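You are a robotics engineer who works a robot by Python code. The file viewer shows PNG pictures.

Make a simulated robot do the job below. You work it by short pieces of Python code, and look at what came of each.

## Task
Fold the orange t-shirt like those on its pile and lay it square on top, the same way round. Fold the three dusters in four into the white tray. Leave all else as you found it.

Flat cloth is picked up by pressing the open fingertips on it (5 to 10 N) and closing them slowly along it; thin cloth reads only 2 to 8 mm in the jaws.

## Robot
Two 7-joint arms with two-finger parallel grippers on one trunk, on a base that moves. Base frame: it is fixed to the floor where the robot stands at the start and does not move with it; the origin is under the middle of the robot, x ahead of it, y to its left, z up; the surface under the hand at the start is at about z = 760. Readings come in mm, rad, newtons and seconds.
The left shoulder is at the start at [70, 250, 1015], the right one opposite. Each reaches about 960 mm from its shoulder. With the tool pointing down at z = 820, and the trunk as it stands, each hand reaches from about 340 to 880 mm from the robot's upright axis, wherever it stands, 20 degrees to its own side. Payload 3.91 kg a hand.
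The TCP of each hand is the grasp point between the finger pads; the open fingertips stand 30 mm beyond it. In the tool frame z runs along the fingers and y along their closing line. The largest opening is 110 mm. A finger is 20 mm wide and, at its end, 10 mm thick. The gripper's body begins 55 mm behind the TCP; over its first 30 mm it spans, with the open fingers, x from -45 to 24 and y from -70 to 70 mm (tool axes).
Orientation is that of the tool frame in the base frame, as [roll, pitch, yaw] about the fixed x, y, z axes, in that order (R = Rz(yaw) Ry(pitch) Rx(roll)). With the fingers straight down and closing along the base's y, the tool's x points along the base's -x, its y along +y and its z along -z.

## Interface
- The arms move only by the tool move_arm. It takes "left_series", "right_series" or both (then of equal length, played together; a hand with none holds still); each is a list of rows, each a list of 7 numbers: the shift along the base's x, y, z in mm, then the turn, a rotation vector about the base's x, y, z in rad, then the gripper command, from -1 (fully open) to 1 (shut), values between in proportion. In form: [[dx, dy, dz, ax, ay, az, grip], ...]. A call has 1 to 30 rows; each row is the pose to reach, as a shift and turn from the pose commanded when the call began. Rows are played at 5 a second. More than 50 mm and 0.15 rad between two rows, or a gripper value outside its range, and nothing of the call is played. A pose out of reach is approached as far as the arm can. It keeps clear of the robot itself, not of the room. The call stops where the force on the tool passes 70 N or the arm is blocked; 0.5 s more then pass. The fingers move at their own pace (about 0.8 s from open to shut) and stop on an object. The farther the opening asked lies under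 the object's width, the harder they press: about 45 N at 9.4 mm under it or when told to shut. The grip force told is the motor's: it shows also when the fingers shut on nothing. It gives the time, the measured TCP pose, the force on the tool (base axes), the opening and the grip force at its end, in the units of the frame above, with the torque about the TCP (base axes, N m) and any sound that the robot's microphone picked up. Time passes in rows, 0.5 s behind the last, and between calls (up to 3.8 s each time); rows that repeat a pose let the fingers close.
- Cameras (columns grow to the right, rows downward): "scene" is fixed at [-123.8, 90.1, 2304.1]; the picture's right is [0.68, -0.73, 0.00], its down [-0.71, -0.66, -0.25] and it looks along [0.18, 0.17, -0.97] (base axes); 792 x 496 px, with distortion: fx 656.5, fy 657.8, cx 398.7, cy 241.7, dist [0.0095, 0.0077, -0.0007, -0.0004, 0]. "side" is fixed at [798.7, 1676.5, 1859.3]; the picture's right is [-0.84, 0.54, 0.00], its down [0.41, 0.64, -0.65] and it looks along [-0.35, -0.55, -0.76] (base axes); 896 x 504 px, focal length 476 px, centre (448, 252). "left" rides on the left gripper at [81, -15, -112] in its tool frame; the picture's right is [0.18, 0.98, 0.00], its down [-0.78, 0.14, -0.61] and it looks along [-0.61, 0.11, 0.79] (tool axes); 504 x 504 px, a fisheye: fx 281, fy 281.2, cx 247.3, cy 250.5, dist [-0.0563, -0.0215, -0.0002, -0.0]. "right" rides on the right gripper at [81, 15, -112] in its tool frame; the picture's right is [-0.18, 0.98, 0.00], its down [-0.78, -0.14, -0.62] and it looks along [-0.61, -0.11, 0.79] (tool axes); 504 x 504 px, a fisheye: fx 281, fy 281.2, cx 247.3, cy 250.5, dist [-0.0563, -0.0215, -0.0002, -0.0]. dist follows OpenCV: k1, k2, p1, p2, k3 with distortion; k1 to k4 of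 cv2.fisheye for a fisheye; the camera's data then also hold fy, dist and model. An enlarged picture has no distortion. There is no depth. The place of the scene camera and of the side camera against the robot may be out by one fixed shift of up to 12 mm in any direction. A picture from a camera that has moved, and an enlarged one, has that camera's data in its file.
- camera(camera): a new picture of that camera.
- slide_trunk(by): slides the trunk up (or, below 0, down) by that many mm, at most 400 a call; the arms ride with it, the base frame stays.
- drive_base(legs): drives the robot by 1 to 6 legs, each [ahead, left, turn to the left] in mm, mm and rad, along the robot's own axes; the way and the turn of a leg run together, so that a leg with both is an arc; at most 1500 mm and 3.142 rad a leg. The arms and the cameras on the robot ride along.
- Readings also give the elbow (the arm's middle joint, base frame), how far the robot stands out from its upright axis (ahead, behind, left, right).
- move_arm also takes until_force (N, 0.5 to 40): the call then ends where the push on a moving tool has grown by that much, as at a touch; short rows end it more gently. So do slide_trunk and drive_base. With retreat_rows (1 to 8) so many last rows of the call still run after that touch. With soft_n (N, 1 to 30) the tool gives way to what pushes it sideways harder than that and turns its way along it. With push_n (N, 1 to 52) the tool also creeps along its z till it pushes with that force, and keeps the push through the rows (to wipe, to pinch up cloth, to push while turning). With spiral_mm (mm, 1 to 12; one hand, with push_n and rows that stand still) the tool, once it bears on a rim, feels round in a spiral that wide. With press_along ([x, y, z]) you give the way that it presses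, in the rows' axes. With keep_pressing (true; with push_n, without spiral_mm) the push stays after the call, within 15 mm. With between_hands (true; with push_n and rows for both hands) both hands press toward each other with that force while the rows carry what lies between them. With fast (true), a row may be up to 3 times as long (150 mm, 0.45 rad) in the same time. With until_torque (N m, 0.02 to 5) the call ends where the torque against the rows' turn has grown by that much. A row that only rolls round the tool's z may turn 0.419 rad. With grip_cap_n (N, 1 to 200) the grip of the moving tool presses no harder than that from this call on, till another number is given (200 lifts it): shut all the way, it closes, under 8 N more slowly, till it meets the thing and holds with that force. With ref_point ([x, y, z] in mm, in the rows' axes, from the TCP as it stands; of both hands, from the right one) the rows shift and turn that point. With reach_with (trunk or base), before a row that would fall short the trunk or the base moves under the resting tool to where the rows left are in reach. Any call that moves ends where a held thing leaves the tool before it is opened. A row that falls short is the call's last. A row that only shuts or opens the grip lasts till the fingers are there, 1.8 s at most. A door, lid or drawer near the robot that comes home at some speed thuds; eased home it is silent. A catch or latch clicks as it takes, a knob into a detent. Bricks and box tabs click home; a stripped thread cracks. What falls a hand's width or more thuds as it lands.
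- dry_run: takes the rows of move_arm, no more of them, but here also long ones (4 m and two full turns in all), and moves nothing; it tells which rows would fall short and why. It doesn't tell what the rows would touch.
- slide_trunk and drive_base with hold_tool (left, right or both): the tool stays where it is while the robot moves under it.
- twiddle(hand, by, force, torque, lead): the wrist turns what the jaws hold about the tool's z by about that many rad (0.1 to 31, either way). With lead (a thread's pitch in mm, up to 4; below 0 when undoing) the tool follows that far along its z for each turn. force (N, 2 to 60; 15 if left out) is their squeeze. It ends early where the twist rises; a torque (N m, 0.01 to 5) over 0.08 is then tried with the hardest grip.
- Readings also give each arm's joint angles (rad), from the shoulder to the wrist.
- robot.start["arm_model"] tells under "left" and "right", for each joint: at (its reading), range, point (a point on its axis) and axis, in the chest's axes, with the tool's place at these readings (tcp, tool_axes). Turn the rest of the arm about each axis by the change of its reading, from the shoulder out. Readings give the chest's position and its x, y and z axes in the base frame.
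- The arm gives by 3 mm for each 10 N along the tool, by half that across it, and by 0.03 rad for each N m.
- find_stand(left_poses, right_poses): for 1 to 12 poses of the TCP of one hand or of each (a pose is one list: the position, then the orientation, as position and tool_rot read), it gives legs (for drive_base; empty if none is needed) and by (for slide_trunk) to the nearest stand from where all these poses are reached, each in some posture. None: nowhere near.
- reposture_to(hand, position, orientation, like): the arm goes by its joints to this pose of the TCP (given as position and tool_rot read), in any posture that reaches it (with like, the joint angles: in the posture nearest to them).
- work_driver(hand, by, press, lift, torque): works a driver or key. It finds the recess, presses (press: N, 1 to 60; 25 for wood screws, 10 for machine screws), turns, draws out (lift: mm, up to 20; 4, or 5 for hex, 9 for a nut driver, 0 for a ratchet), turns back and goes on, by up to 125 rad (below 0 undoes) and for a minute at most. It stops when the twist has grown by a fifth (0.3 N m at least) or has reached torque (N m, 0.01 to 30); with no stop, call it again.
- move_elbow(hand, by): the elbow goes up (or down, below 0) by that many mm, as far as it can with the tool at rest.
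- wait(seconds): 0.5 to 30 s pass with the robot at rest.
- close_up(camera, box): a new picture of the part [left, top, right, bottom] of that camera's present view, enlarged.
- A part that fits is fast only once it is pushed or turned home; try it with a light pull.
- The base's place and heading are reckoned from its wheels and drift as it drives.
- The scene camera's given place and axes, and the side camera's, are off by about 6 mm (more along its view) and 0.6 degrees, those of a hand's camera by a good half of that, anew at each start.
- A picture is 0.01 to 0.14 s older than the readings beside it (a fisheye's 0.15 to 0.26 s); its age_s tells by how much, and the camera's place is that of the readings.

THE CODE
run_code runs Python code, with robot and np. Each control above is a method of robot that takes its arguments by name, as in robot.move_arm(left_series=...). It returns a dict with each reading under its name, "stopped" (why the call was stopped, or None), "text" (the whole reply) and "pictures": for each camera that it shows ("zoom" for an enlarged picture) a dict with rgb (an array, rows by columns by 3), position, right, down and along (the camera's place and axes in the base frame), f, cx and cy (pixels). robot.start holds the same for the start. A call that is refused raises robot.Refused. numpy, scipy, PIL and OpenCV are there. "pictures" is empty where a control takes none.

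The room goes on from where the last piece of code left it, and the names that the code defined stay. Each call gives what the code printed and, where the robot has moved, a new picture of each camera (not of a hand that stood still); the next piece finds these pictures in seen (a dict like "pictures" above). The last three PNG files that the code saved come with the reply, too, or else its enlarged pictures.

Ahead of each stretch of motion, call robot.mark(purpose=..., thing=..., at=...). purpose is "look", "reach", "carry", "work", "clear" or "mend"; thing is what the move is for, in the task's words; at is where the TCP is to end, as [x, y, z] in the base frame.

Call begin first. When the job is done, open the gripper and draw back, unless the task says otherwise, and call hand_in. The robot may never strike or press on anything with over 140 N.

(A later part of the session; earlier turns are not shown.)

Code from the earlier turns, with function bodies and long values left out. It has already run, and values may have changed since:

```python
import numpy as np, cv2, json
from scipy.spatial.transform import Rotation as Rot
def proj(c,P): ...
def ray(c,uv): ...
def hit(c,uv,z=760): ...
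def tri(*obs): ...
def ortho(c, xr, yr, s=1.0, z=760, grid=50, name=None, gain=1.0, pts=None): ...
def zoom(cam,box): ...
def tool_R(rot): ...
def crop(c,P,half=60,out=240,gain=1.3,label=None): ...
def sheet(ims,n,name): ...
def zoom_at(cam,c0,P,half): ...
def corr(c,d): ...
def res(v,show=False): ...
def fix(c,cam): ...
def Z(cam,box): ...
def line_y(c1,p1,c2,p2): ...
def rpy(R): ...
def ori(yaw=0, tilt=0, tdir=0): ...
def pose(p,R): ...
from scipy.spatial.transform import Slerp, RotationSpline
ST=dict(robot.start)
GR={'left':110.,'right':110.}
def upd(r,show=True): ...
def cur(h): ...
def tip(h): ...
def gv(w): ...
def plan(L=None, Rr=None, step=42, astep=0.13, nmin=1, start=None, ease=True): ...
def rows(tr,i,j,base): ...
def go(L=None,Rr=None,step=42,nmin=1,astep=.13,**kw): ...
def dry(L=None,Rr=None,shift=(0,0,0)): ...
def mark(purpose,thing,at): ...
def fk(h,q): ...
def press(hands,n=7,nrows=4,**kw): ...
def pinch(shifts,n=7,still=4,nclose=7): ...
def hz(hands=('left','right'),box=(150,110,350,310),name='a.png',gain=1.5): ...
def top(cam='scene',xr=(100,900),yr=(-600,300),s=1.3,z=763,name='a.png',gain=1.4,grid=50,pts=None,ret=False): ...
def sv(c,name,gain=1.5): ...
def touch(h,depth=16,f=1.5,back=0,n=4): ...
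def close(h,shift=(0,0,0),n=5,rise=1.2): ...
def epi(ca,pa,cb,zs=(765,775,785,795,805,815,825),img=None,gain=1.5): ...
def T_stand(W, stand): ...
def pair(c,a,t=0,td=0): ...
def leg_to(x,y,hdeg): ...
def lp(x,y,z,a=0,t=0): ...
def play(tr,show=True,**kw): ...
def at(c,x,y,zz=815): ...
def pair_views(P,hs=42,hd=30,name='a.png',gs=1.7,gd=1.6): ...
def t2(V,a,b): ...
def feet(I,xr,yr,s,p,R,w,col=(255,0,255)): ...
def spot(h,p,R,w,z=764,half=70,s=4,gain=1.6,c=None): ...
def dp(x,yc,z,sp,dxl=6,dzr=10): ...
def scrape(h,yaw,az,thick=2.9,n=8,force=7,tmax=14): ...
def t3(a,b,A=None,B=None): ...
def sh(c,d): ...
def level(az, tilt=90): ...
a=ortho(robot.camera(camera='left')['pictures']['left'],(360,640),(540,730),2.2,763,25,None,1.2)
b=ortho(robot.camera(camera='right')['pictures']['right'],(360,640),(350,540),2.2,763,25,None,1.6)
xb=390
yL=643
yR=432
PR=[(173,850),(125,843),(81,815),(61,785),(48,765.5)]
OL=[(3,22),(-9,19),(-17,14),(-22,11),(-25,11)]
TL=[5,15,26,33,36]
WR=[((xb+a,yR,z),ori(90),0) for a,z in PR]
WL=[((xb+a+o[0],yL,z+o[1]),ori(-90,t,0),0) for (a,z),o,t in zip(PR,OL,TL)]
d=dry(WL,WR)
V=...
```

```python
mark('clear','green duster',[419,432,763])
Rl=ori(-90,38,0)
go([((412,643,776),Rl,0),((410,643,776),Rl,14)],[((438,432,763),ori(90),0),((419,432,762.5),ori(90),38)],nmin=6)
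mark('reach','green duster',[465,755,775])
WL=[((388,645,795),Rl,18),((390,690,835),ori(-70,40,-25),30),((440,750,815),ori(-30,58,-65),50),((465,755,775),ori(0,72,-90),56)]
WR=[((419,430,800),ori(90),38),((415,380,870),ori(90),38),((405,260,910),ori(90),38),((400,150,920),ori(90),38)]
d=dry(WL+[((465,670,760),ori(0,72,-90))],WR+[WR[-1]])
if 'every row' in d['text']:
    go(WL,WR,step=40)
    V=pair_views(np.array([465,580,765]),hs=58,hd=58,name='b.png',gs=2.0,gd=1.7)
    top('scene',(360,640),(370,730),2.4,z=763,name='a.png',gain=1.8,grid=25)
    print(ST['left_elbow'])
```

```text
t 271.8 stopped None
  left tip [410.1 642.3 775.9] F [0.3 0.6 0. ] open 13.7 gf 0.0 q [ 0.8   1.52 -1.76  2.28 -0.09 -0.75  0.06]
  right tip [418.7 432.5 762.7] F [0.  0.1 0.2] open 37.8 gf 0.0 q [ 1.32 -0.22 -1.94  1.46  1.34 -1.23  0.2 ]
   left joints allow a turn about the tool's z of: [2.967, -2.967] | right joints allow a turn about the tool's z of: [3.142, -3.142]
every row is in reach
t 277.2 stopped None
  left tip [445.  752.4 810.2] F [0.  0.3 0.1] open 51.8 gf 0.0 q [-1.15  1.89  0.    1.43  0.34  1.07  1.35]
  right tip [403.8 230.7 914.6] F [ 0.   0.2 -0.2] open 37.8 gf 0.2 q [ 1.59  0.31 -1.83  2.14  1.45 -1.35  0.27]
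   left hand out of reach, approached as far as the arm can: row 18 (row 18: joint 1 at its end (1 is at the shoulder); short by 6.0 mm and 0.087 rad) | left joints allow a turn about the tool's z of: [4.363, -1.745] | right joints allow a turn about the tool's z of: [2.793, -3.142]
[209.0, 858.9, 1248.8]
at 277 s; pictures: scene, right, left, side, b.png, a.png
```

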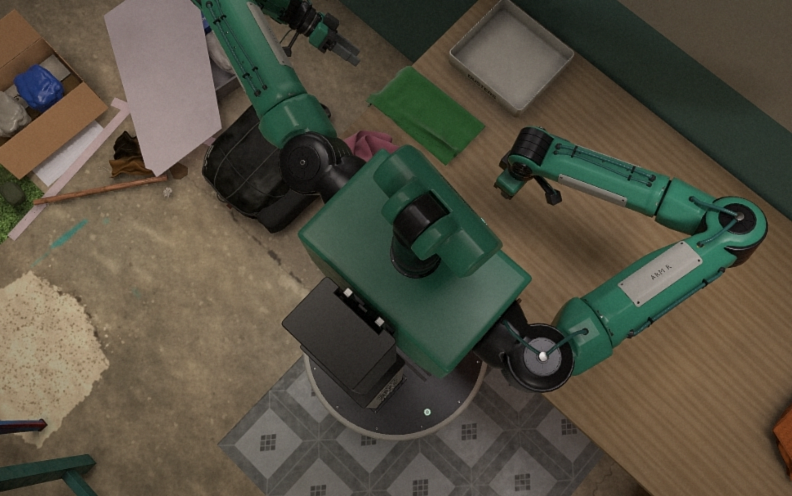

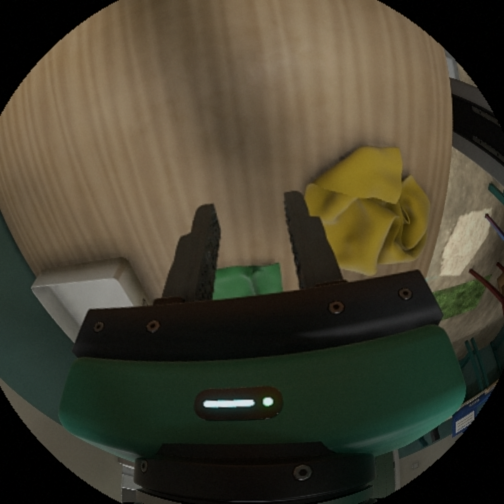

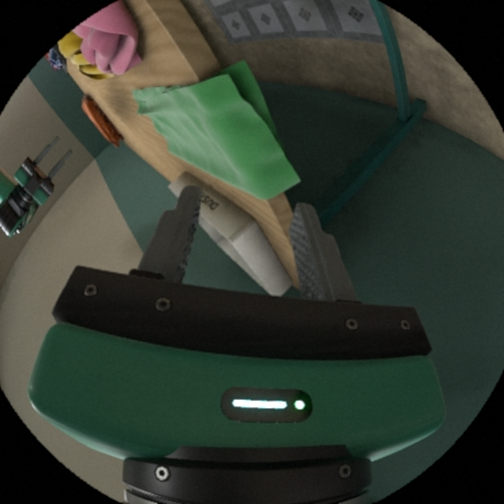

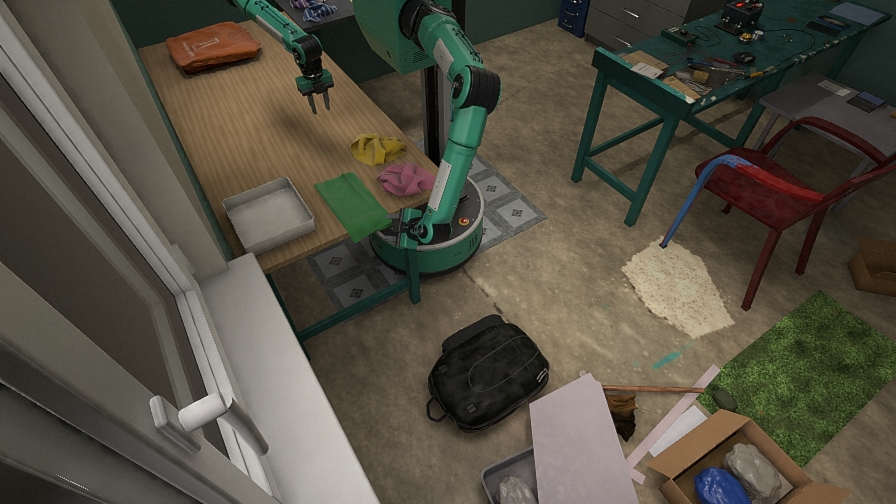

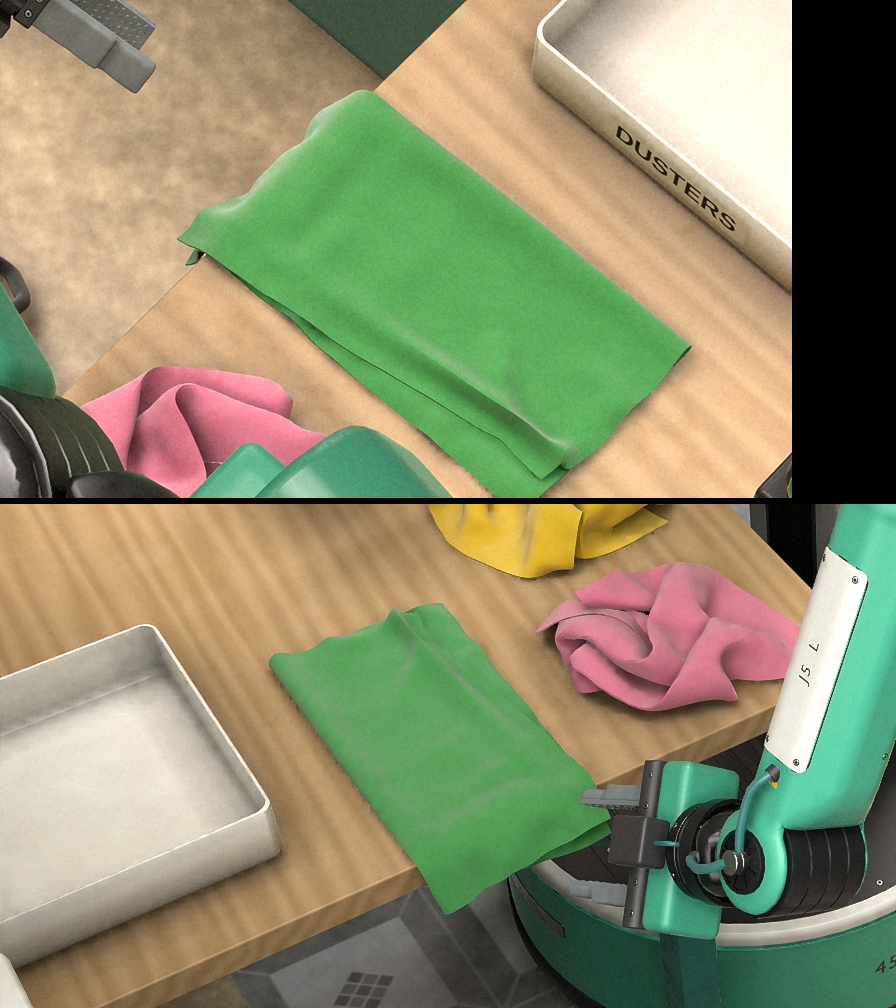

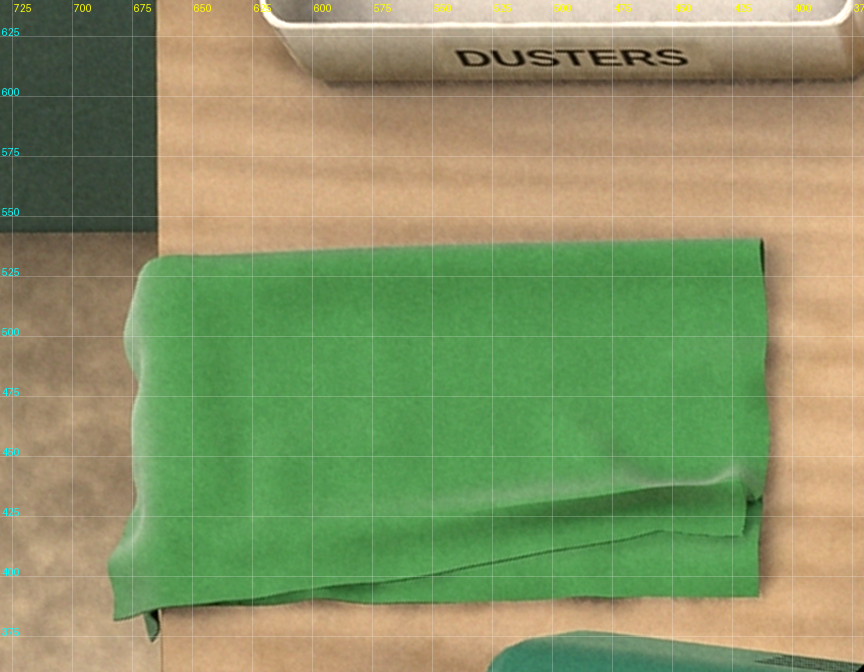

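```python
from scipy.optimize import least_squares
def FK(h,q,full=False):
    am=robot.start['arm_model'][h];T=np.eye(4);pts=[]
    for i in range(7):
        p=np.array(am['point'][i]);a=np.array(am['axis'][i]);a/=np.linalg.norm(a)
        pts.append(T[:3,:3]@p+T[:3,3])
        M=np.eye(4);M[:3,:3]=Rot.from_rotvec(a*(q[i]-am['at'][i])).as_matrix();M[:3,3]=p-M[:3,:3]@p;T=T@M
    C=np.array(ST['chest axes']).reshape(3,3).T;c=np.array(ST['chest position'])
    R=C@T[:3,:3]@np.array(am['tool_axes']).T;p=c+C@(T[:3,:3]@np.array(am['tcp'])+T[:3,3])
    return (p+30*R[:,2],R,[c+C@x for x in pts]) if full else (p+30*R[:,2],R)
p,R,P=FK('left',ST['left_joint angles'],True);print(p,tip('left'),np.abs(R-cur('left')[1]).max(),P[3],ST['left_elbow'])
def IK(h,p,R,q0,w=.5):
    rg=np.array(robot.start['arm_model'][h]['range']);q0=np.clip(q0,rg[:,0]+.02,rg[:,1]-.02)
    def f(q):
        a,B=FK(h,q);return np.r_[a-p,200*Rot.from_matrix(B@R.T).as_rotvec(),w*(q-q0)]
    s=least_squares(f,q0,bounds=(rg[:,0]+.01,rg[:,1]-.01));return s.x,np.linalg.norm(s.fun[:6])
q0=np.array(ST['left_joint angles'])
for Rt,n in[(ori(0,72,-90),'72'),(ori(0,85,-90),'85'),(ori(0,55,-90),'55'),(ori(20,80,-70),'az-70')]:
    for qq in (q0,[0.8,1.5,-1.75,2.,1.3,-1.3,0],[0,1.9,-1.,1.5,1,1,1.3]):
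        q,e=IK('left',np.array([465,672,750.]),Rt,np.array(qq,float));print(n,q.round(2),round(e,1),FK('left',q,True)[2][3].round())
cl=zoom('left',[120,40,330,250]);sv(cl,'a.png',1.3)
V2=pair_views(np.array([465,670,750]),hs=30,hd=28,name='b.png',gs=2.0,gd=1.7)
```

```text
[442.72942808 751.2753473  812.87496406] [444.98324281 752.35951011 810.19344077] 0.0030943757878891254 [ 208.543262    859.600446   1249.07182454] [209.0, 858.9, 1248.8]
72 [-1.14  2.01 -0.    1.6   0.31  0.95  2.01] 91.6 [ 249.  842. 1268.]
72 [ 0.48  1.12 -1.11  1.09  2.7  -1.45 -0.68] 0.0 [ 182.  832. 1053.]
72 [ 0.71  1.15 -1.48  1.09 -0.26  1.42  2.36] 0.0 [ 206.  837. 1079.]
85 [-1.14  1.96 -0.    1.59  0.35  1.05  1.99] 119.9 [ 232.  850. 1260.]
85 [ 0.42  0.98 -0.98  0.87  2.75 -1.7  -0.71] 0.0 [ 194.  803. 1005.]
85 [ 0.68  1.03 -1.54  0.87 -0.08  1.67  2.28] 0.0 [ 229.  812. 1043.]
55 [-1.14  2.08 -0.    1.63  0.24  0.79  2.06] 56.9 [ 273.  829. 1279.]
55 [ 0.62  1.26 -1.28  1.34  2.53 -1.16 -0.54] 0.0 [ 174.  854. 1105.]
55 [ 0.71  1.27 -1.4   1.34 -0.56  1.14  2.58] 0.0 [ 180.  855. 1113.]
az-70 [-1.14  1.85 -0.    1.66  0.55  0.89  1.94] 89.4 [ 196.  864. 1244.]
az-70 [ 0.04  1.11 -0.65  1.21  2.85 -1.26 -0.66] 0.0 [ 111.  831. 1026.]
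az-70 [ 0.48  1.22 -1.36  1.21  0.09  1.24  2.25] 0.0 [ 162.  848. 1079.]
at 277 s; pictures: a.png, b.png
```

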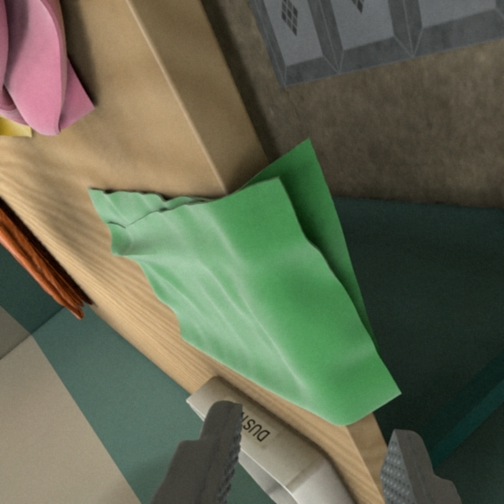

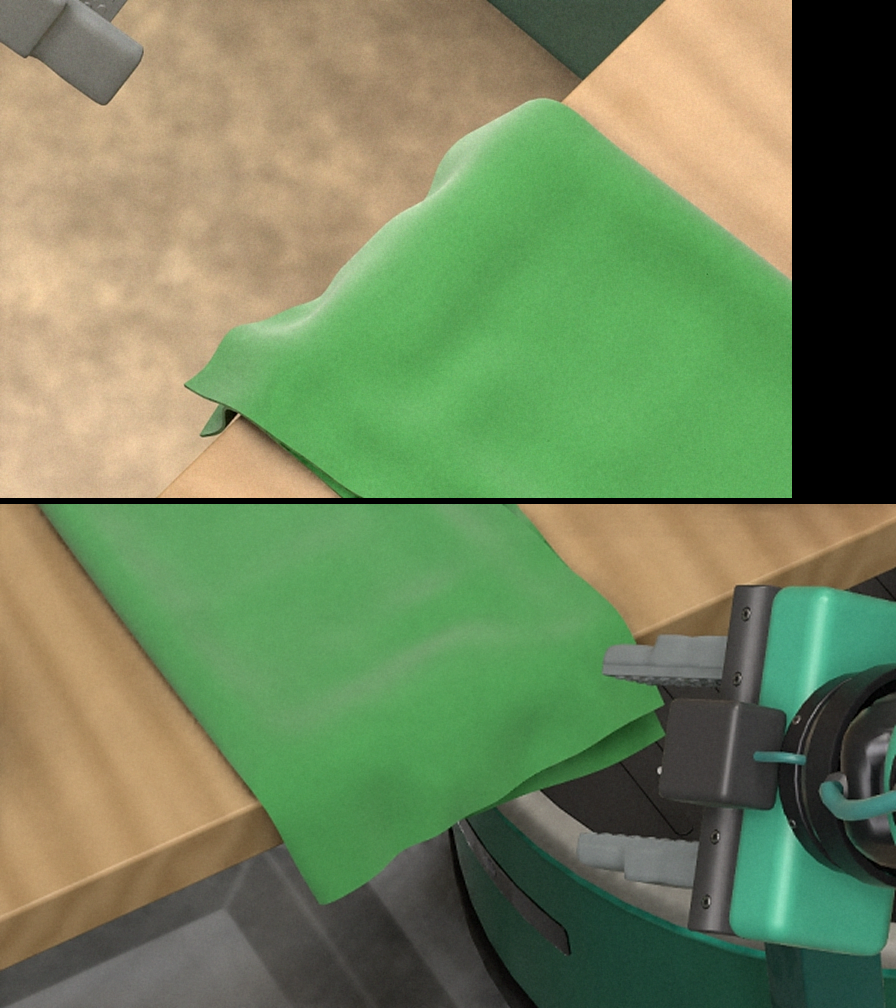

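```python
def t4(A,a,B,b,off=504):
    p,e=tri((A,a),(B,(b[0],b[1]-off)));return p.round(1),round(e[0],1)
for n,a,b in [('bot corner',(309,139),(664,735)),('top corner',(279,178),(663,706)),('fold corner',(400,393),(324,903)),('edge a',(227,192),(637,638)),('edge b',(345,425),(262,802))]:
    print(n,*t4(cl,a,V2[1],b))
print(t2(V2,(200,436),(664,735)),t2(V2,(184,385),(663,706)))
for a in [(227,192),(345,425)]: print(hit(cl,a,760).round(1))
print('ftips',t2(V2,(143,52),(580,840)), cur('left')[1].round(2))
```

```text
bot corner [389.3 682.  726. ] 3.6
top corner [390.9 688.  747.9] 3.2
fold corner [527.2 689.8 728.7] 2.8
edge a [388.6 665.5 760.9] 4.1
edge b [534.6 667.6 763.3] 3.8
(array([385.6, 679.4, 726.7]), 1.8) (array([387.5, 686.7, 749.4]), 1.8)
[389.8 671.5 760. ]
[537.5 668.5 760. ]
ftips (array([451.6, 759.9, 784.9]), 5.0) [[-0.79  0.54  0.29]
 [ 0.11  0.58 -0.8 ]
 [-0.6  -0.6  -0.52]]
at 277 s; pictures: none, as the robot has not moved
```

```python
q0=np.array(ST['left_joint angles'])
for tgt,Rt,seed in [((465,740,765),ori(0,88,-90),[0.42,0.98,-0.98,0.87,2.6,-1.7,-0.71]),((465,740,765),ori(180,88,-90),[0.68,1.03,-1.54,0.87,-0.08,1.67,-0.86]),((465,740,765),ori(0,88,-90),[0.68,1.03,-1.54,0.87,-0.08,1.67,2.28])]:
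    q,e=IK('left',np.array(tgt,float),Rt,np.array(seed));print('q',q.round(2),round(e,1))
    for s in np.linspace(0,1,7):
        p,R,P=FK('left',q0+(q-q0)*s,True);print('   ',p.round(),R[:,2].round(2),'elb',P[3].round(),'wr',P[5].round())
```

```text
q [ 0.52  0.9  -0.94  0.52  2.69 -2.   -0.74] 0.0
    [443. 751. 813.] [ 0.29 -0.8  -0.52] elb [ 209.  860. 1249.] wr [379. 928. 927.]
    [508. 974. 816.] [ 0.77 -0.16 -0.62] elb [ 143.  875. 1238.] wr [ 339. 1009.  953.]
    [ 425. 1146.  786.] [ 0.59  0.41 -0.69] elb [  96.  879. 1196.] wr [ 295. 1056.  939.]
    [ 313. 1154.  692.] [ 0.17  0.39 -0.91] elb [  79.  871. 1135.] wr [ 275. 1069.  891.]
    [ 294. 1018.  614.] [-0.01 -0.16 -0.99] elb [  98.  852. 1070.] wr [ 296. 1053.  831.]
    [372. 848. 640.] [ 0.04 -0.75 -0.66] elb [ 150.  822. 1019.] wr [ 363. 1014.  784.]
    [465. 740. 765.] [ 0.   -1.   -0.03] elb [227. 783. 995.] wr [465. 960. 773.]
q [ 0.69  0.94 -1.53  0.52 -0.06  1.97 -0.87] 0.0
    [443. 751. 813.] [ 0.29 -0.8  -0.52] elb [ 209.  860. 1249.] wr [379. 928. 927.]
    [409. 844. 837.] [ 0.41 -0.77 -0.49] elb [ 143.  875. 1240.] wr [ 318. 1014.  945.]
    [366. 886. 828.] [ 0.48 -0.78 -0.41] elb [  97.  879. 1199.] wr [ 260. 1057.  918.]
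    [343. 880. 794.] [ 0.48 -0.82 -0.3 ] elb [  83.  872. 1138.] wr [ 237. 1062.  860.]
    [354. 842. 759.] [ 0.4  -0.9  -0.17] elb [ 108.  854. 1076.] wr [ 266. 1039.  797.]
    [398. 789. 744.] [ 0.24 -0.97 -0.07] elb [ 168.  826. 1033.] wr [ 346. 1002.  760.]
    [465. 740. 765.] [ 0.   -1.   -0.03] elb [ 249.  790. 1022.] wr [465. 960. 773.]
q [ 0.69  0.94 -1.53  0.52 -0.06  1.97  2.28] 0.0
    [443. 751. 813.] [ 0.29 -0.8  -0.52] elb [ 209.  860. 1249.] wr [379. 928. 927.]
    [409. 845. 837.] [ 0.41 -0.77 -0.49] elb [ 143.  875. 1240.] wr [ 318. 1014.  945.]
    [366. 886. 828.] [ 0.48 -0.78 -0.41] elb [  97.  879. 1199.] wr [ 260. 1057.  918.]
    [343. 880. 794.] [ 0.48 -0.82 -0.3 ] elb [  83.  872. 1138.] wr [ 237. 1062.  859.]
    [354. 842. 759.] [ 0.4  -0.9  -0.17] elb [ 108.  854. 1076.] wr [ 266. 1039.  797.]
    [398. 789. 744.] [ 0.24 -0.97 -0.07] elb [ 168.  826. 1033.] wr [ 346. 1002.  760.]
    [465. 740. 765.] [ 0.   -1.   -0.03] elb [ 249.  790. 1022.] wr [465. 960. 773.]
at 277 s; pictures: none, as the robot has not moved
```

```python
def Rx(d): return Rot.from_euler('x',d,degrees=True).as_matrix()
def follow(h,q,W,n=6,show=True):
    p,R=FK(h,q);out=[]
    for a in W:
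        sl=Slerp([0,1],Rot.from_matrix([R,a[1]]));em=0
        for s in np.linspace(0,1,n+1)[1:]:
            q,e=IK(h,p+(np.array(a[0])-p)*s,sl(s).as_matrix(),q);em=max(em,e)
        p,R=np.array(a[0],float),a[1]
        if show:print('   ',p,q.round(2),round(em,1),FK(h,q,True)[2][3].round())
    return q
for name,yaw,seed in [('A',200,[0.5,1.2,-1.4,1.1,0.1,1.4,-0.87]),('C',20,[0.5,1.2,-1.4,1.1,0.1,1.4,2.28])]:
    Rg=ori(yaw,90,-70)
    q,e=IK('left',np.array([445,730,750.]),Rg,np.array(seed));print(name,q.round(2),e)
    W=[((465,662,750),Rg),((465,600,900),Rx(50)@Rg),((470,500,1030),Rx(90)@Rg),((714,420,1100),Rx(90)@Rg),((714,597,914),Rx(65)@Rg),((714,430,780),Rx(125)@Rg),((600,450,930),ori(90 if name=='A' else -90)),((300,350,800),ori(90 if name=='A' else -90))]
    follow('left',q,W)
```

```text
A [ 0.44  1.12 -1.37  0.9   0.19  1.6  -0.93] 0.0009210747935173341
    [465. 662. 750.] [ 0.45  1.13 -1.36  1.1   0.19  1.41 -0.95] 0.0 [ 172.  833. 1048.]
    [465. 600. 900.] [ 0.69  1.62 -1.19  2.08 -1.05  0.56  0.12] 0.0 [  91.  879. 1222.]
    [ 470.  500. 1030.] [ 1.15  1.13 -1.03  2.43 -1.9   1.69  1.19] 0.0 [ 261.  834. 1149.]
    [ 714.  420. 1100.] [ 1.42  0.6  -1.11  1.62 -1.98  1.74  0.88] 0.0 [ 425.  691. 1172.]
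    [714. 597. 914.] [ 0.94  0.97 -0.92  1.47 -1.65  1.15  0.4 ] 0.0 [ 287.  801. 1084.]
    [714. 430. 780.] [ 1.06  0.35 -1.48  1.32 -2.64  1.67  0.9 ] 0.0 [ 423.  601. 1031.]
    [600. 450. 930.] [ 1.28  0.77 -1.35  1.78 -1.77  1.63 -0.6 ] 0.0 [ 376.  745. 1133.]
    [300. 350. 800.] [ 0.88  0.69 -1.63  2.41 -2.3   1.63  0.13] 0.0 [ 335.  719. 1010.]
C [ 0.43  1.12 -1.37  0.9   0.19  1.6   2.21] 0.0009227735667700851
    [465. 662. 750.] [ 0.45  1.13 -1.36  1.1   0.19  1.41  2.19] 0.0 [ 172.  833. 1048.]
    [465. 600. 900.] [-0.32  1.77 -0.3   2.08 -0.72  0.41  2.99] 0.0 [ 128.  872. 1281.]
    [ 470.  500. 1030.] [-0.43  2.56  0.24  2.43  1.46 -0.58  1.44] 0.0 [ 246.  697. 1513.]
    [ 714.  420. 1100.] [-1.06  2.56  1.06  1.62  1.7  -1.15  0.97] 0.0 [ 391.  687. 1375.]
    [714. 597. 914.] [-1.14  2.32  0.53  1.47  2.59 -0.51 -0.03] 0.0 [ 349.  767. 1317.]
    [714. 430. 780.] [-1.14  2.56  0.55  1.87  1.06 -0.71  1.31] 168.7 [ 403.  693. 1342.]
    [600. 450. 930.] [-1.14  2.54  0.79  1.78  1.86 -1.   -0.62] 131.9 [ 401.  695. 1344.]
    [300. 350. 800.] [-1.14  2.56  0.46  2.5   1.   -0.56  0.38] 91.4 [ 402.  695. 1340.]
at 277 s; pictures: none, as the robot has not moved
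```

```python
def spread(h,shift,w1,n=4.5,k=6,still=2):
    w=GR[h];s=np.array(shift,float)
    rs=[[0,0,0,0,0,0,gv(w)]]*still+[[*map(float,s*i/k),0,0,0,gv(w+(w1-w)*i/k)] for i in range(1,k+1)]
    GR[h]=float(w1)
    return upd(robot.move_arm(**{h+'_series':rs+[rs[-1]]},push_n=n,press_along=[0,0,-1]))
mark('mend','green duster',[435,430,763])
go(None,[((428,400,840),ori(90),24),((435,430,800),ori(90),24)])
spot('right',(435,430,764),ori(90),24,half=60,s=4).save('a.png')
```

```text
t 279.1 stopped None
  left tip [445.7 752.4 810.4] F [-0.1  0.5 -0.1] open 51.8 gf 0.0 q [-1.13  1.89 -0.    1.44  0.34  1.06  1.35]
  right tip [434.5 430.6 799.3] F [0.1 0.3 0.1] open 23.8 gf 0.0 q [ 1.37 -0.2  -1.89  1.48  1.39 -1.28  0.16]
   right joints allow a turn about the tool's z of: [3.142, -3.142]
at 279 s; pictures: scene, right, side, a.png
```

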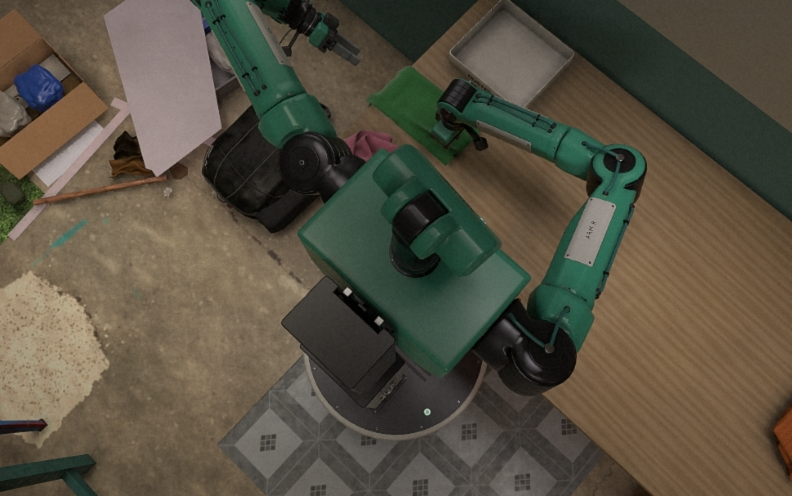

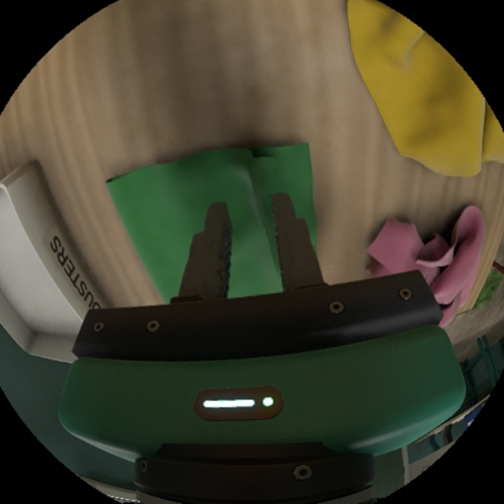

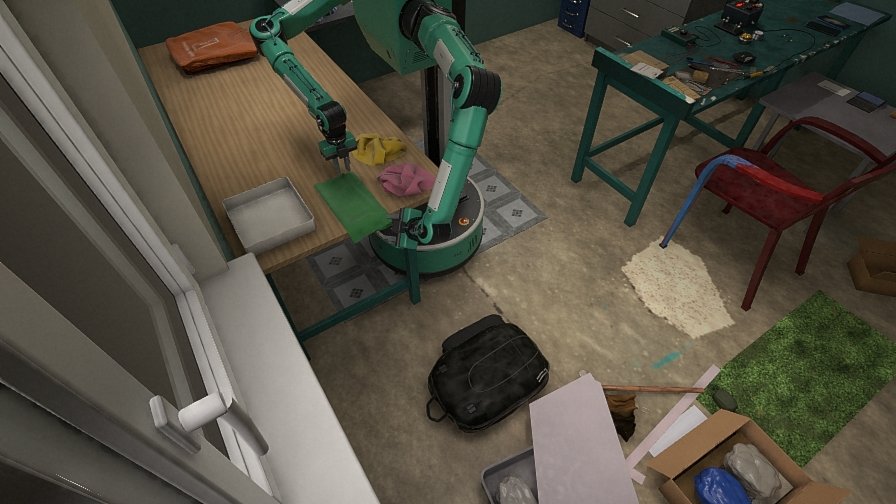

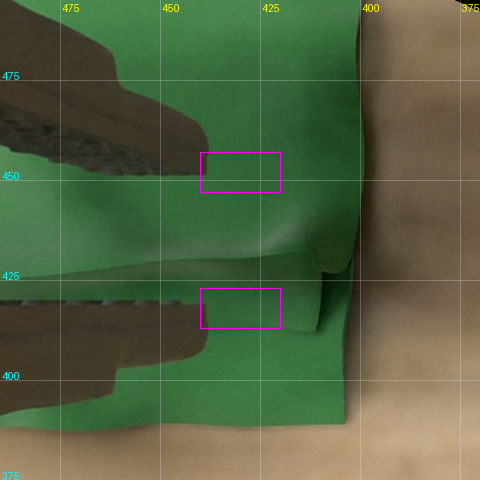

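```python
go(None,[((435,427,764.5),ori(90),24)],nmin=3)
spread('right',(-12.5,0,0),49,n=5)
mark('clear','green duster',[400,200,915])
p=tip('right')
go(None,[(p+[0,0,30],ori(90),49),((415,370,870),ori(90),44),((400,200,915),ori(90),38)])
top('scene',(360,640),(370,730),2.4,z=763,name='a.png',gain=1.8,grid=25)
```

```text
t 280.1 stopped None
  left tip [445.7 752.4 810.5] F [-0.2  0.  -0.2] open 51.8 gf 0.0 q [-1.14  1.89 -0.    1.44  0.34  1.06  1.35]
  right tip [435.9 426.4 764.7] F [-0.2  0.3  0. ] open 23.8 gf 0.0 q [ 1.33 -0.2  -1.94  1.44  1.35 -1.23  0.16]
   right joints allow a turn about the tool's z of: [3.316, -3.142]
t 282.2 stopped None
  left tip [445.6 752.3 810.4] F [-0.3  0.4  0.1] open 51.8 gf 0.1 q [-1.14  1.89 -0.    1.44  0.34  1.06  1.35]
  right tip [422.8 427.  761.9] F [1.  0.7 4.1] open 49.0 gf 0.1 q [ 1.32 -0.2  -1.94  1.46  1.34 -1.23  0.19]
   right joints allow a turn about the tool's z of: [3.142, -3.142]
t 284.8 stopped None
  left tip [445.5 752.  810.8] F [0.1 0.2 0.1] open 51.8 gf 0.0 q [-1.14  1.89  0.    1.43  0.34  1.07  1.35]
  right tip [399.5 199.7 913.2] F [-0.3  0.3  0.1] open 38.2 gf 0.0 q [ 1.59  0.4  -1.84  2.21  1.42 -1.35  0.26]
   right joints allow a turn about the tool's z of: [2.793, -3.142]
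at 285 s; pictures: scene, right, side, a.png
```

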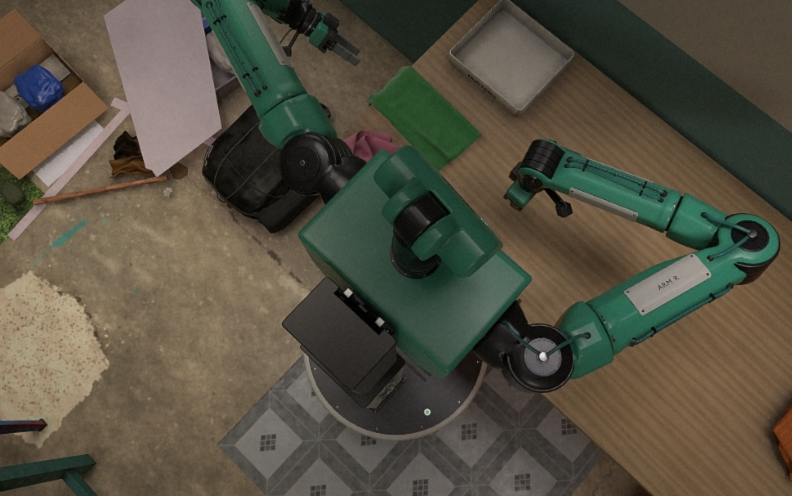

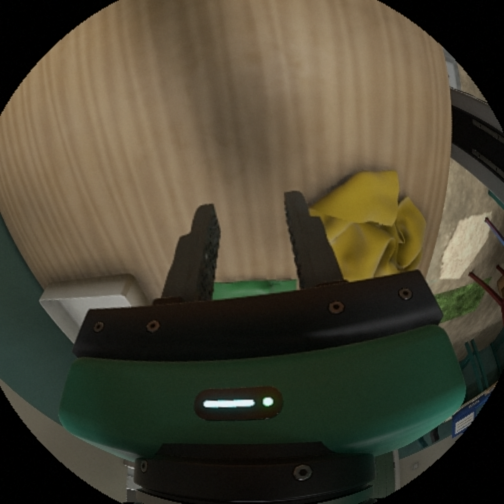

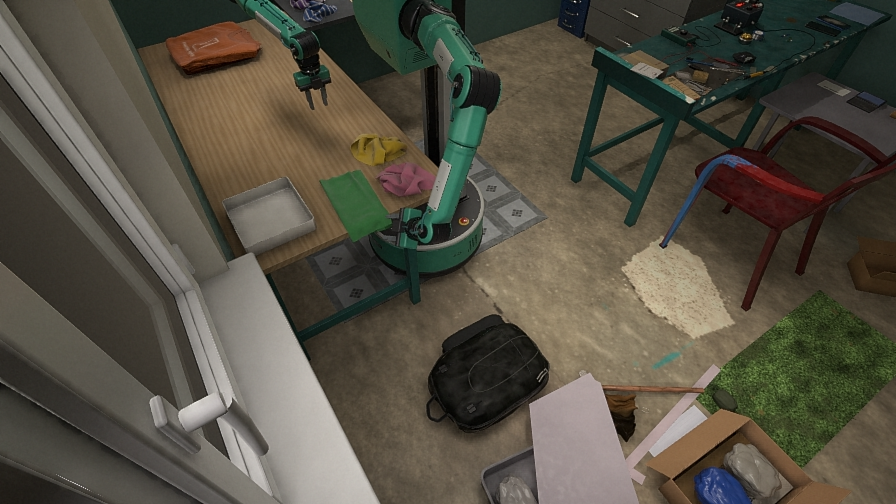

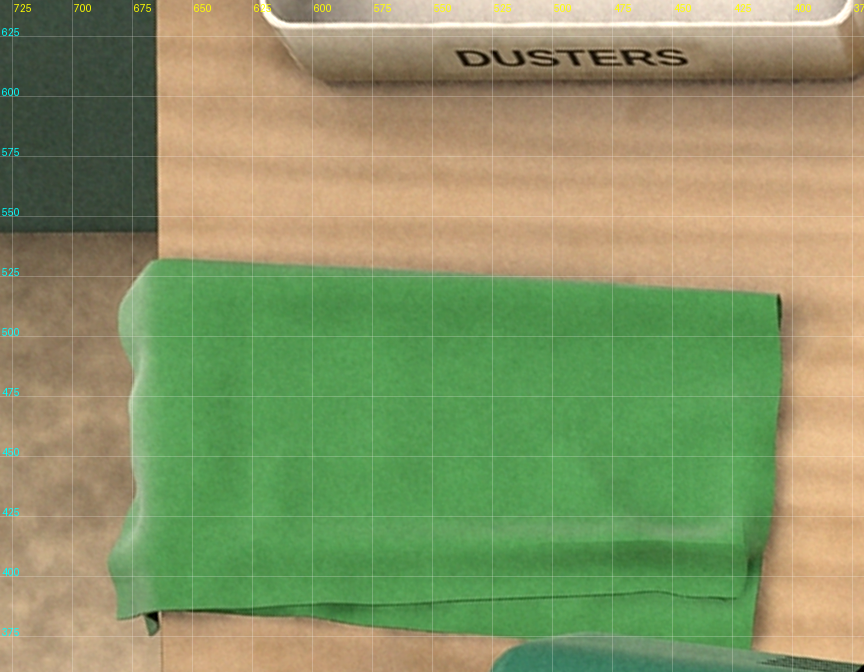

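```python
Rg=ori(197,90,-73);pre=np.array([445,728,750.])
q,e=IK('left',pre,Rg,np.array([0.5,1.2,-1.4,1.1,0.1,1.4,-0.87]));print(q.round(2),e)
q0=np.array(ST['left_joint angles'])
for s in np.linspace(0,1,9): print(FK('left',q0+(q-q0)*s)[0].round(),end=' ')
mark('reach','green duster',list(pre))
r=upd(robot.reposture_to(hand='left',position=list(map(float,pre-30*Rg[:,2])),orientation=list(map(float,Rot.from_matrix(Rg).as_euler('xyz'))),like=list(map(float,q))))
print(cur('left')[1].round(2),Rg.round(2))
cl=zoom('left',[100,20,400,320]);sv(cl,'a.png',1.3)
V2=pair_views(np.array([460,690,750]),hs=30,hd=28,name='b.png',gs=2.0,gd=1.7)
```

```text
[ 0.46  1.1  -1.38  0.86  0.15  1.65 -0.92] 0.0011946548834415004
[443. 751. 814.] [425. 809. 831.] [401. 846. 835.] [380. 862. 825.] [367. 859. 806.] [368. 840. 783.] [382. 809. 763.] [409. 770. 751.] [445. 728. 750.] t 288.8 stopped None
  left tip [444.8 728.6 750.1] F [0.3 0.6 0.4] open 51.8 gf 0.0 q [ 0.43  1.11 -1.31  0.87  0.11  1.64 -0.91]
  right tip [399.7 200.1 913.1] F [-0.1  0.3 -0.2] open 38.2 gf 0.0 q [ 1.59  0.39 -1.84  2.2   1.42 -1.35  0.26]
[[ 0.96 -0.    0.29]
 [ 0.29  0.   -0.96]
 [ 0.    1.    0.  ]] [[ 0.96  0.    0.29]
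 [ 0.29 -0.   -0.96]
 [-0.    1.   -0.  ]]
at 289 s; pictures: scene, left, side, a.png, b.png
```

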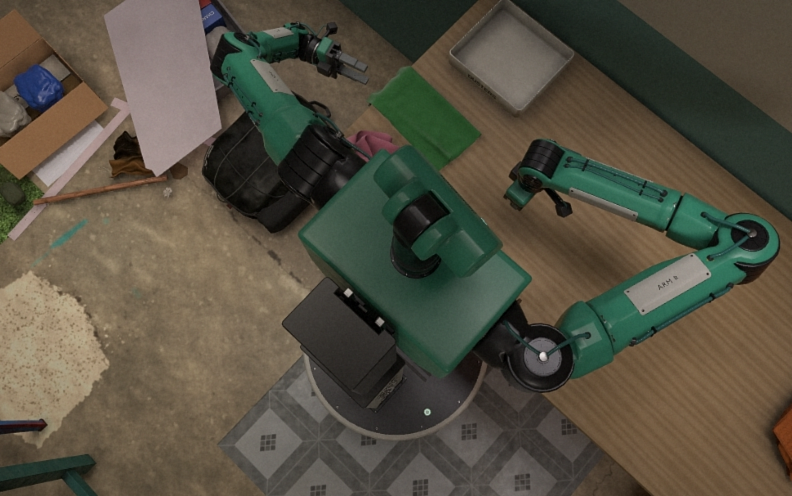

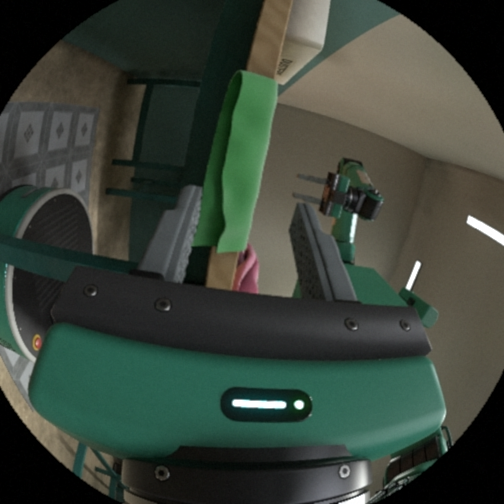

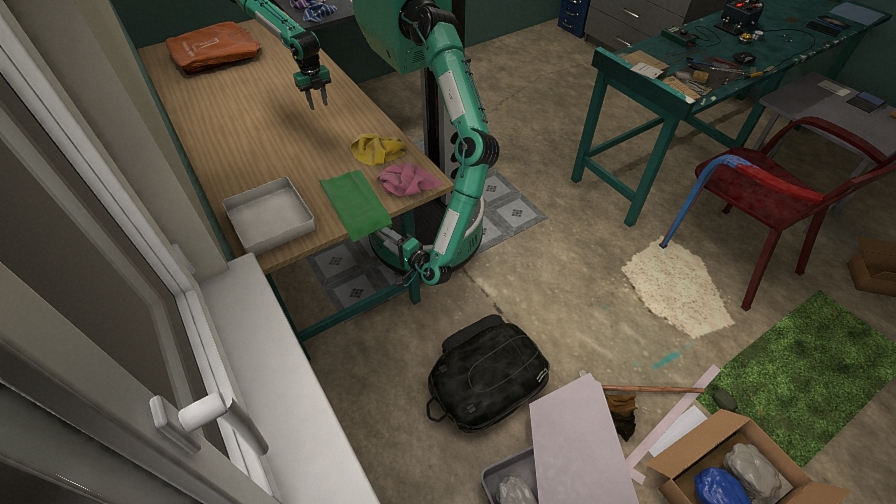

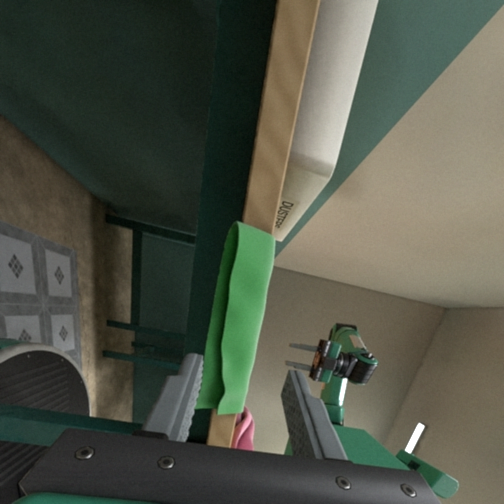

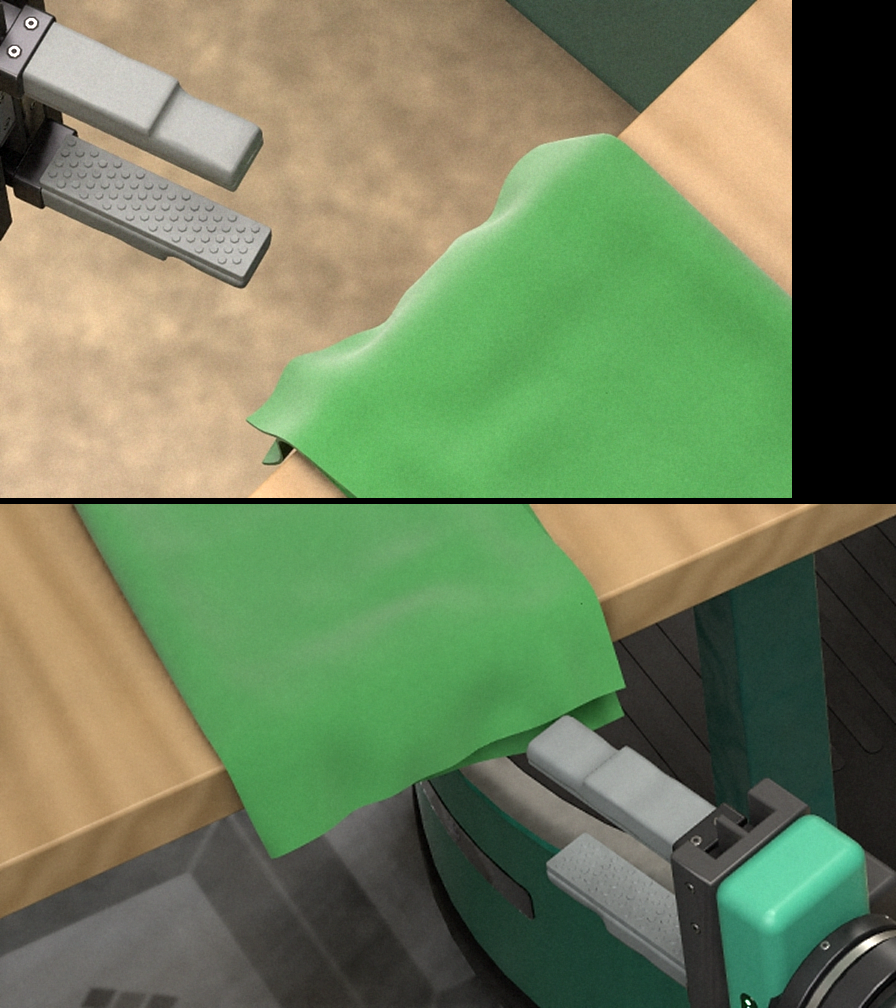

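```python
print('upper',t2(V2,(250,158),(545,730)),'lower',t2(V2,(257,256),(565,848)),tip('left'))
def hity(c,uv,y):
    o=np.array(c['position']);d=hit(c,uv,o[2]+ (1 if ray(c,uv)[2]>0 else -1))-o if False else ray(c,uv)
    return (o+d*(y-o[1])/d[1]).round(1)
print(ray(cl,(208,320)))
for n,uv,y in [('table top',(276,236),668),('table bot',(244,222),668),('bot mid',(208,320),682),('bot mid2',(214,280),682),('top mid',(224,320),688),('bot corner',(196,408),682),('top corner',(217,414),688),('fold',(236,222),688)]:
    print(n,hity(cl,uv,y))
print(t4(cl,(196,408),V2[1],(624,716)),t4(cl,(217,414),V2[1],(625,686)),t4(cl,(236,222),V2[1],(273,857)),t4(cl,(244,222),V2[1],(243,810)))
```

```text
upper (array([439.5, 731.1, 788.5]), 1.5) lower (array([438.8, 731.1, 727.2]), 1.8) [444.83603026 728.5699447  750.05388977]
[-0.02936814 -0.99652296 -0.07797122]
table top [544.3 668.  761.4]
table bot [548.4 668.  736. ]
bot mid [476.7 682.  718.9]
bot mid2 [505.1 682.  720. ]
top mid [478.9 688.  731.4]
bot corner [402.  682.  717.1]
top corner [401.5 688.  736.2]
fold [541.5 688.  730.6]
(array([393.4, 674.2, 716.4]), 5.2) (array([392.8, 679. , 736.3]), 4.6) (array([535.8, 687.4, 733.4]), 6.3) (array([539.5, 669.4, 740. ]), 9.1)
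at 289 s; pictures: none, as the robot has not moved
```

```python
mark('reach','green duster',[468,680,765])
go([((455,700,745),Rg,70),((470,656,745),Rg,70)],step=22)
cl=zoom('left',[130,100,370,340]);sv(cl,'a.png',1.3)
go([((470,661,750.5),Rg,57),((469,672,755.5),Rg,45),((468,678,761),Rg,32),((468,680,765),Rg,14)],nmin=8)
cl=zoom('left',[130,100,370,340]);sv(cl,'c.png',1.3)
V2=pair_views(np.array([460,690,755]),hs=30,hd=28,name='b.png',gs=2.0,gd=1.7)
```

```text
t 290.1 stopped None
  left tip [469.9 656.2 745.5] F [0.2 0.6 0.4] open 69.8 gf 0.1 q [ 0.43  1.1  -1.29  1.07  0.1   1.44 -0.91]
  right tip [399.7 200.2 913.2] F [0.1 0.3 0. ] open 38.2 gf 0.0 q [ 1.59  0.39 -1.84  2.2   1.42 -1.35  0.26]
   left joints allow a turn about the tool's z of: [2.269, -4.189]
t 291.9 stopped None
  left tip [467.6 679.7 764.3] F [0.5 0.5 0.6] open 13.7 gf 0.2 q [ 0.43  1.14 -1.28  1.06  0.1   1.48 -0.88]
  right tip [399.7 200.1 913.2] F [-0.1  0.2  0.1] open 38.2 gf 0.1 q [ 1.59  0.39 -1.84  2.2   1.42 -1.35  0.26]
   left joints allow a turn about the tool's z of: [2.269, -4.014]
at 292 s; pictures: scene, left, side, a.png, c.png, b.png
```

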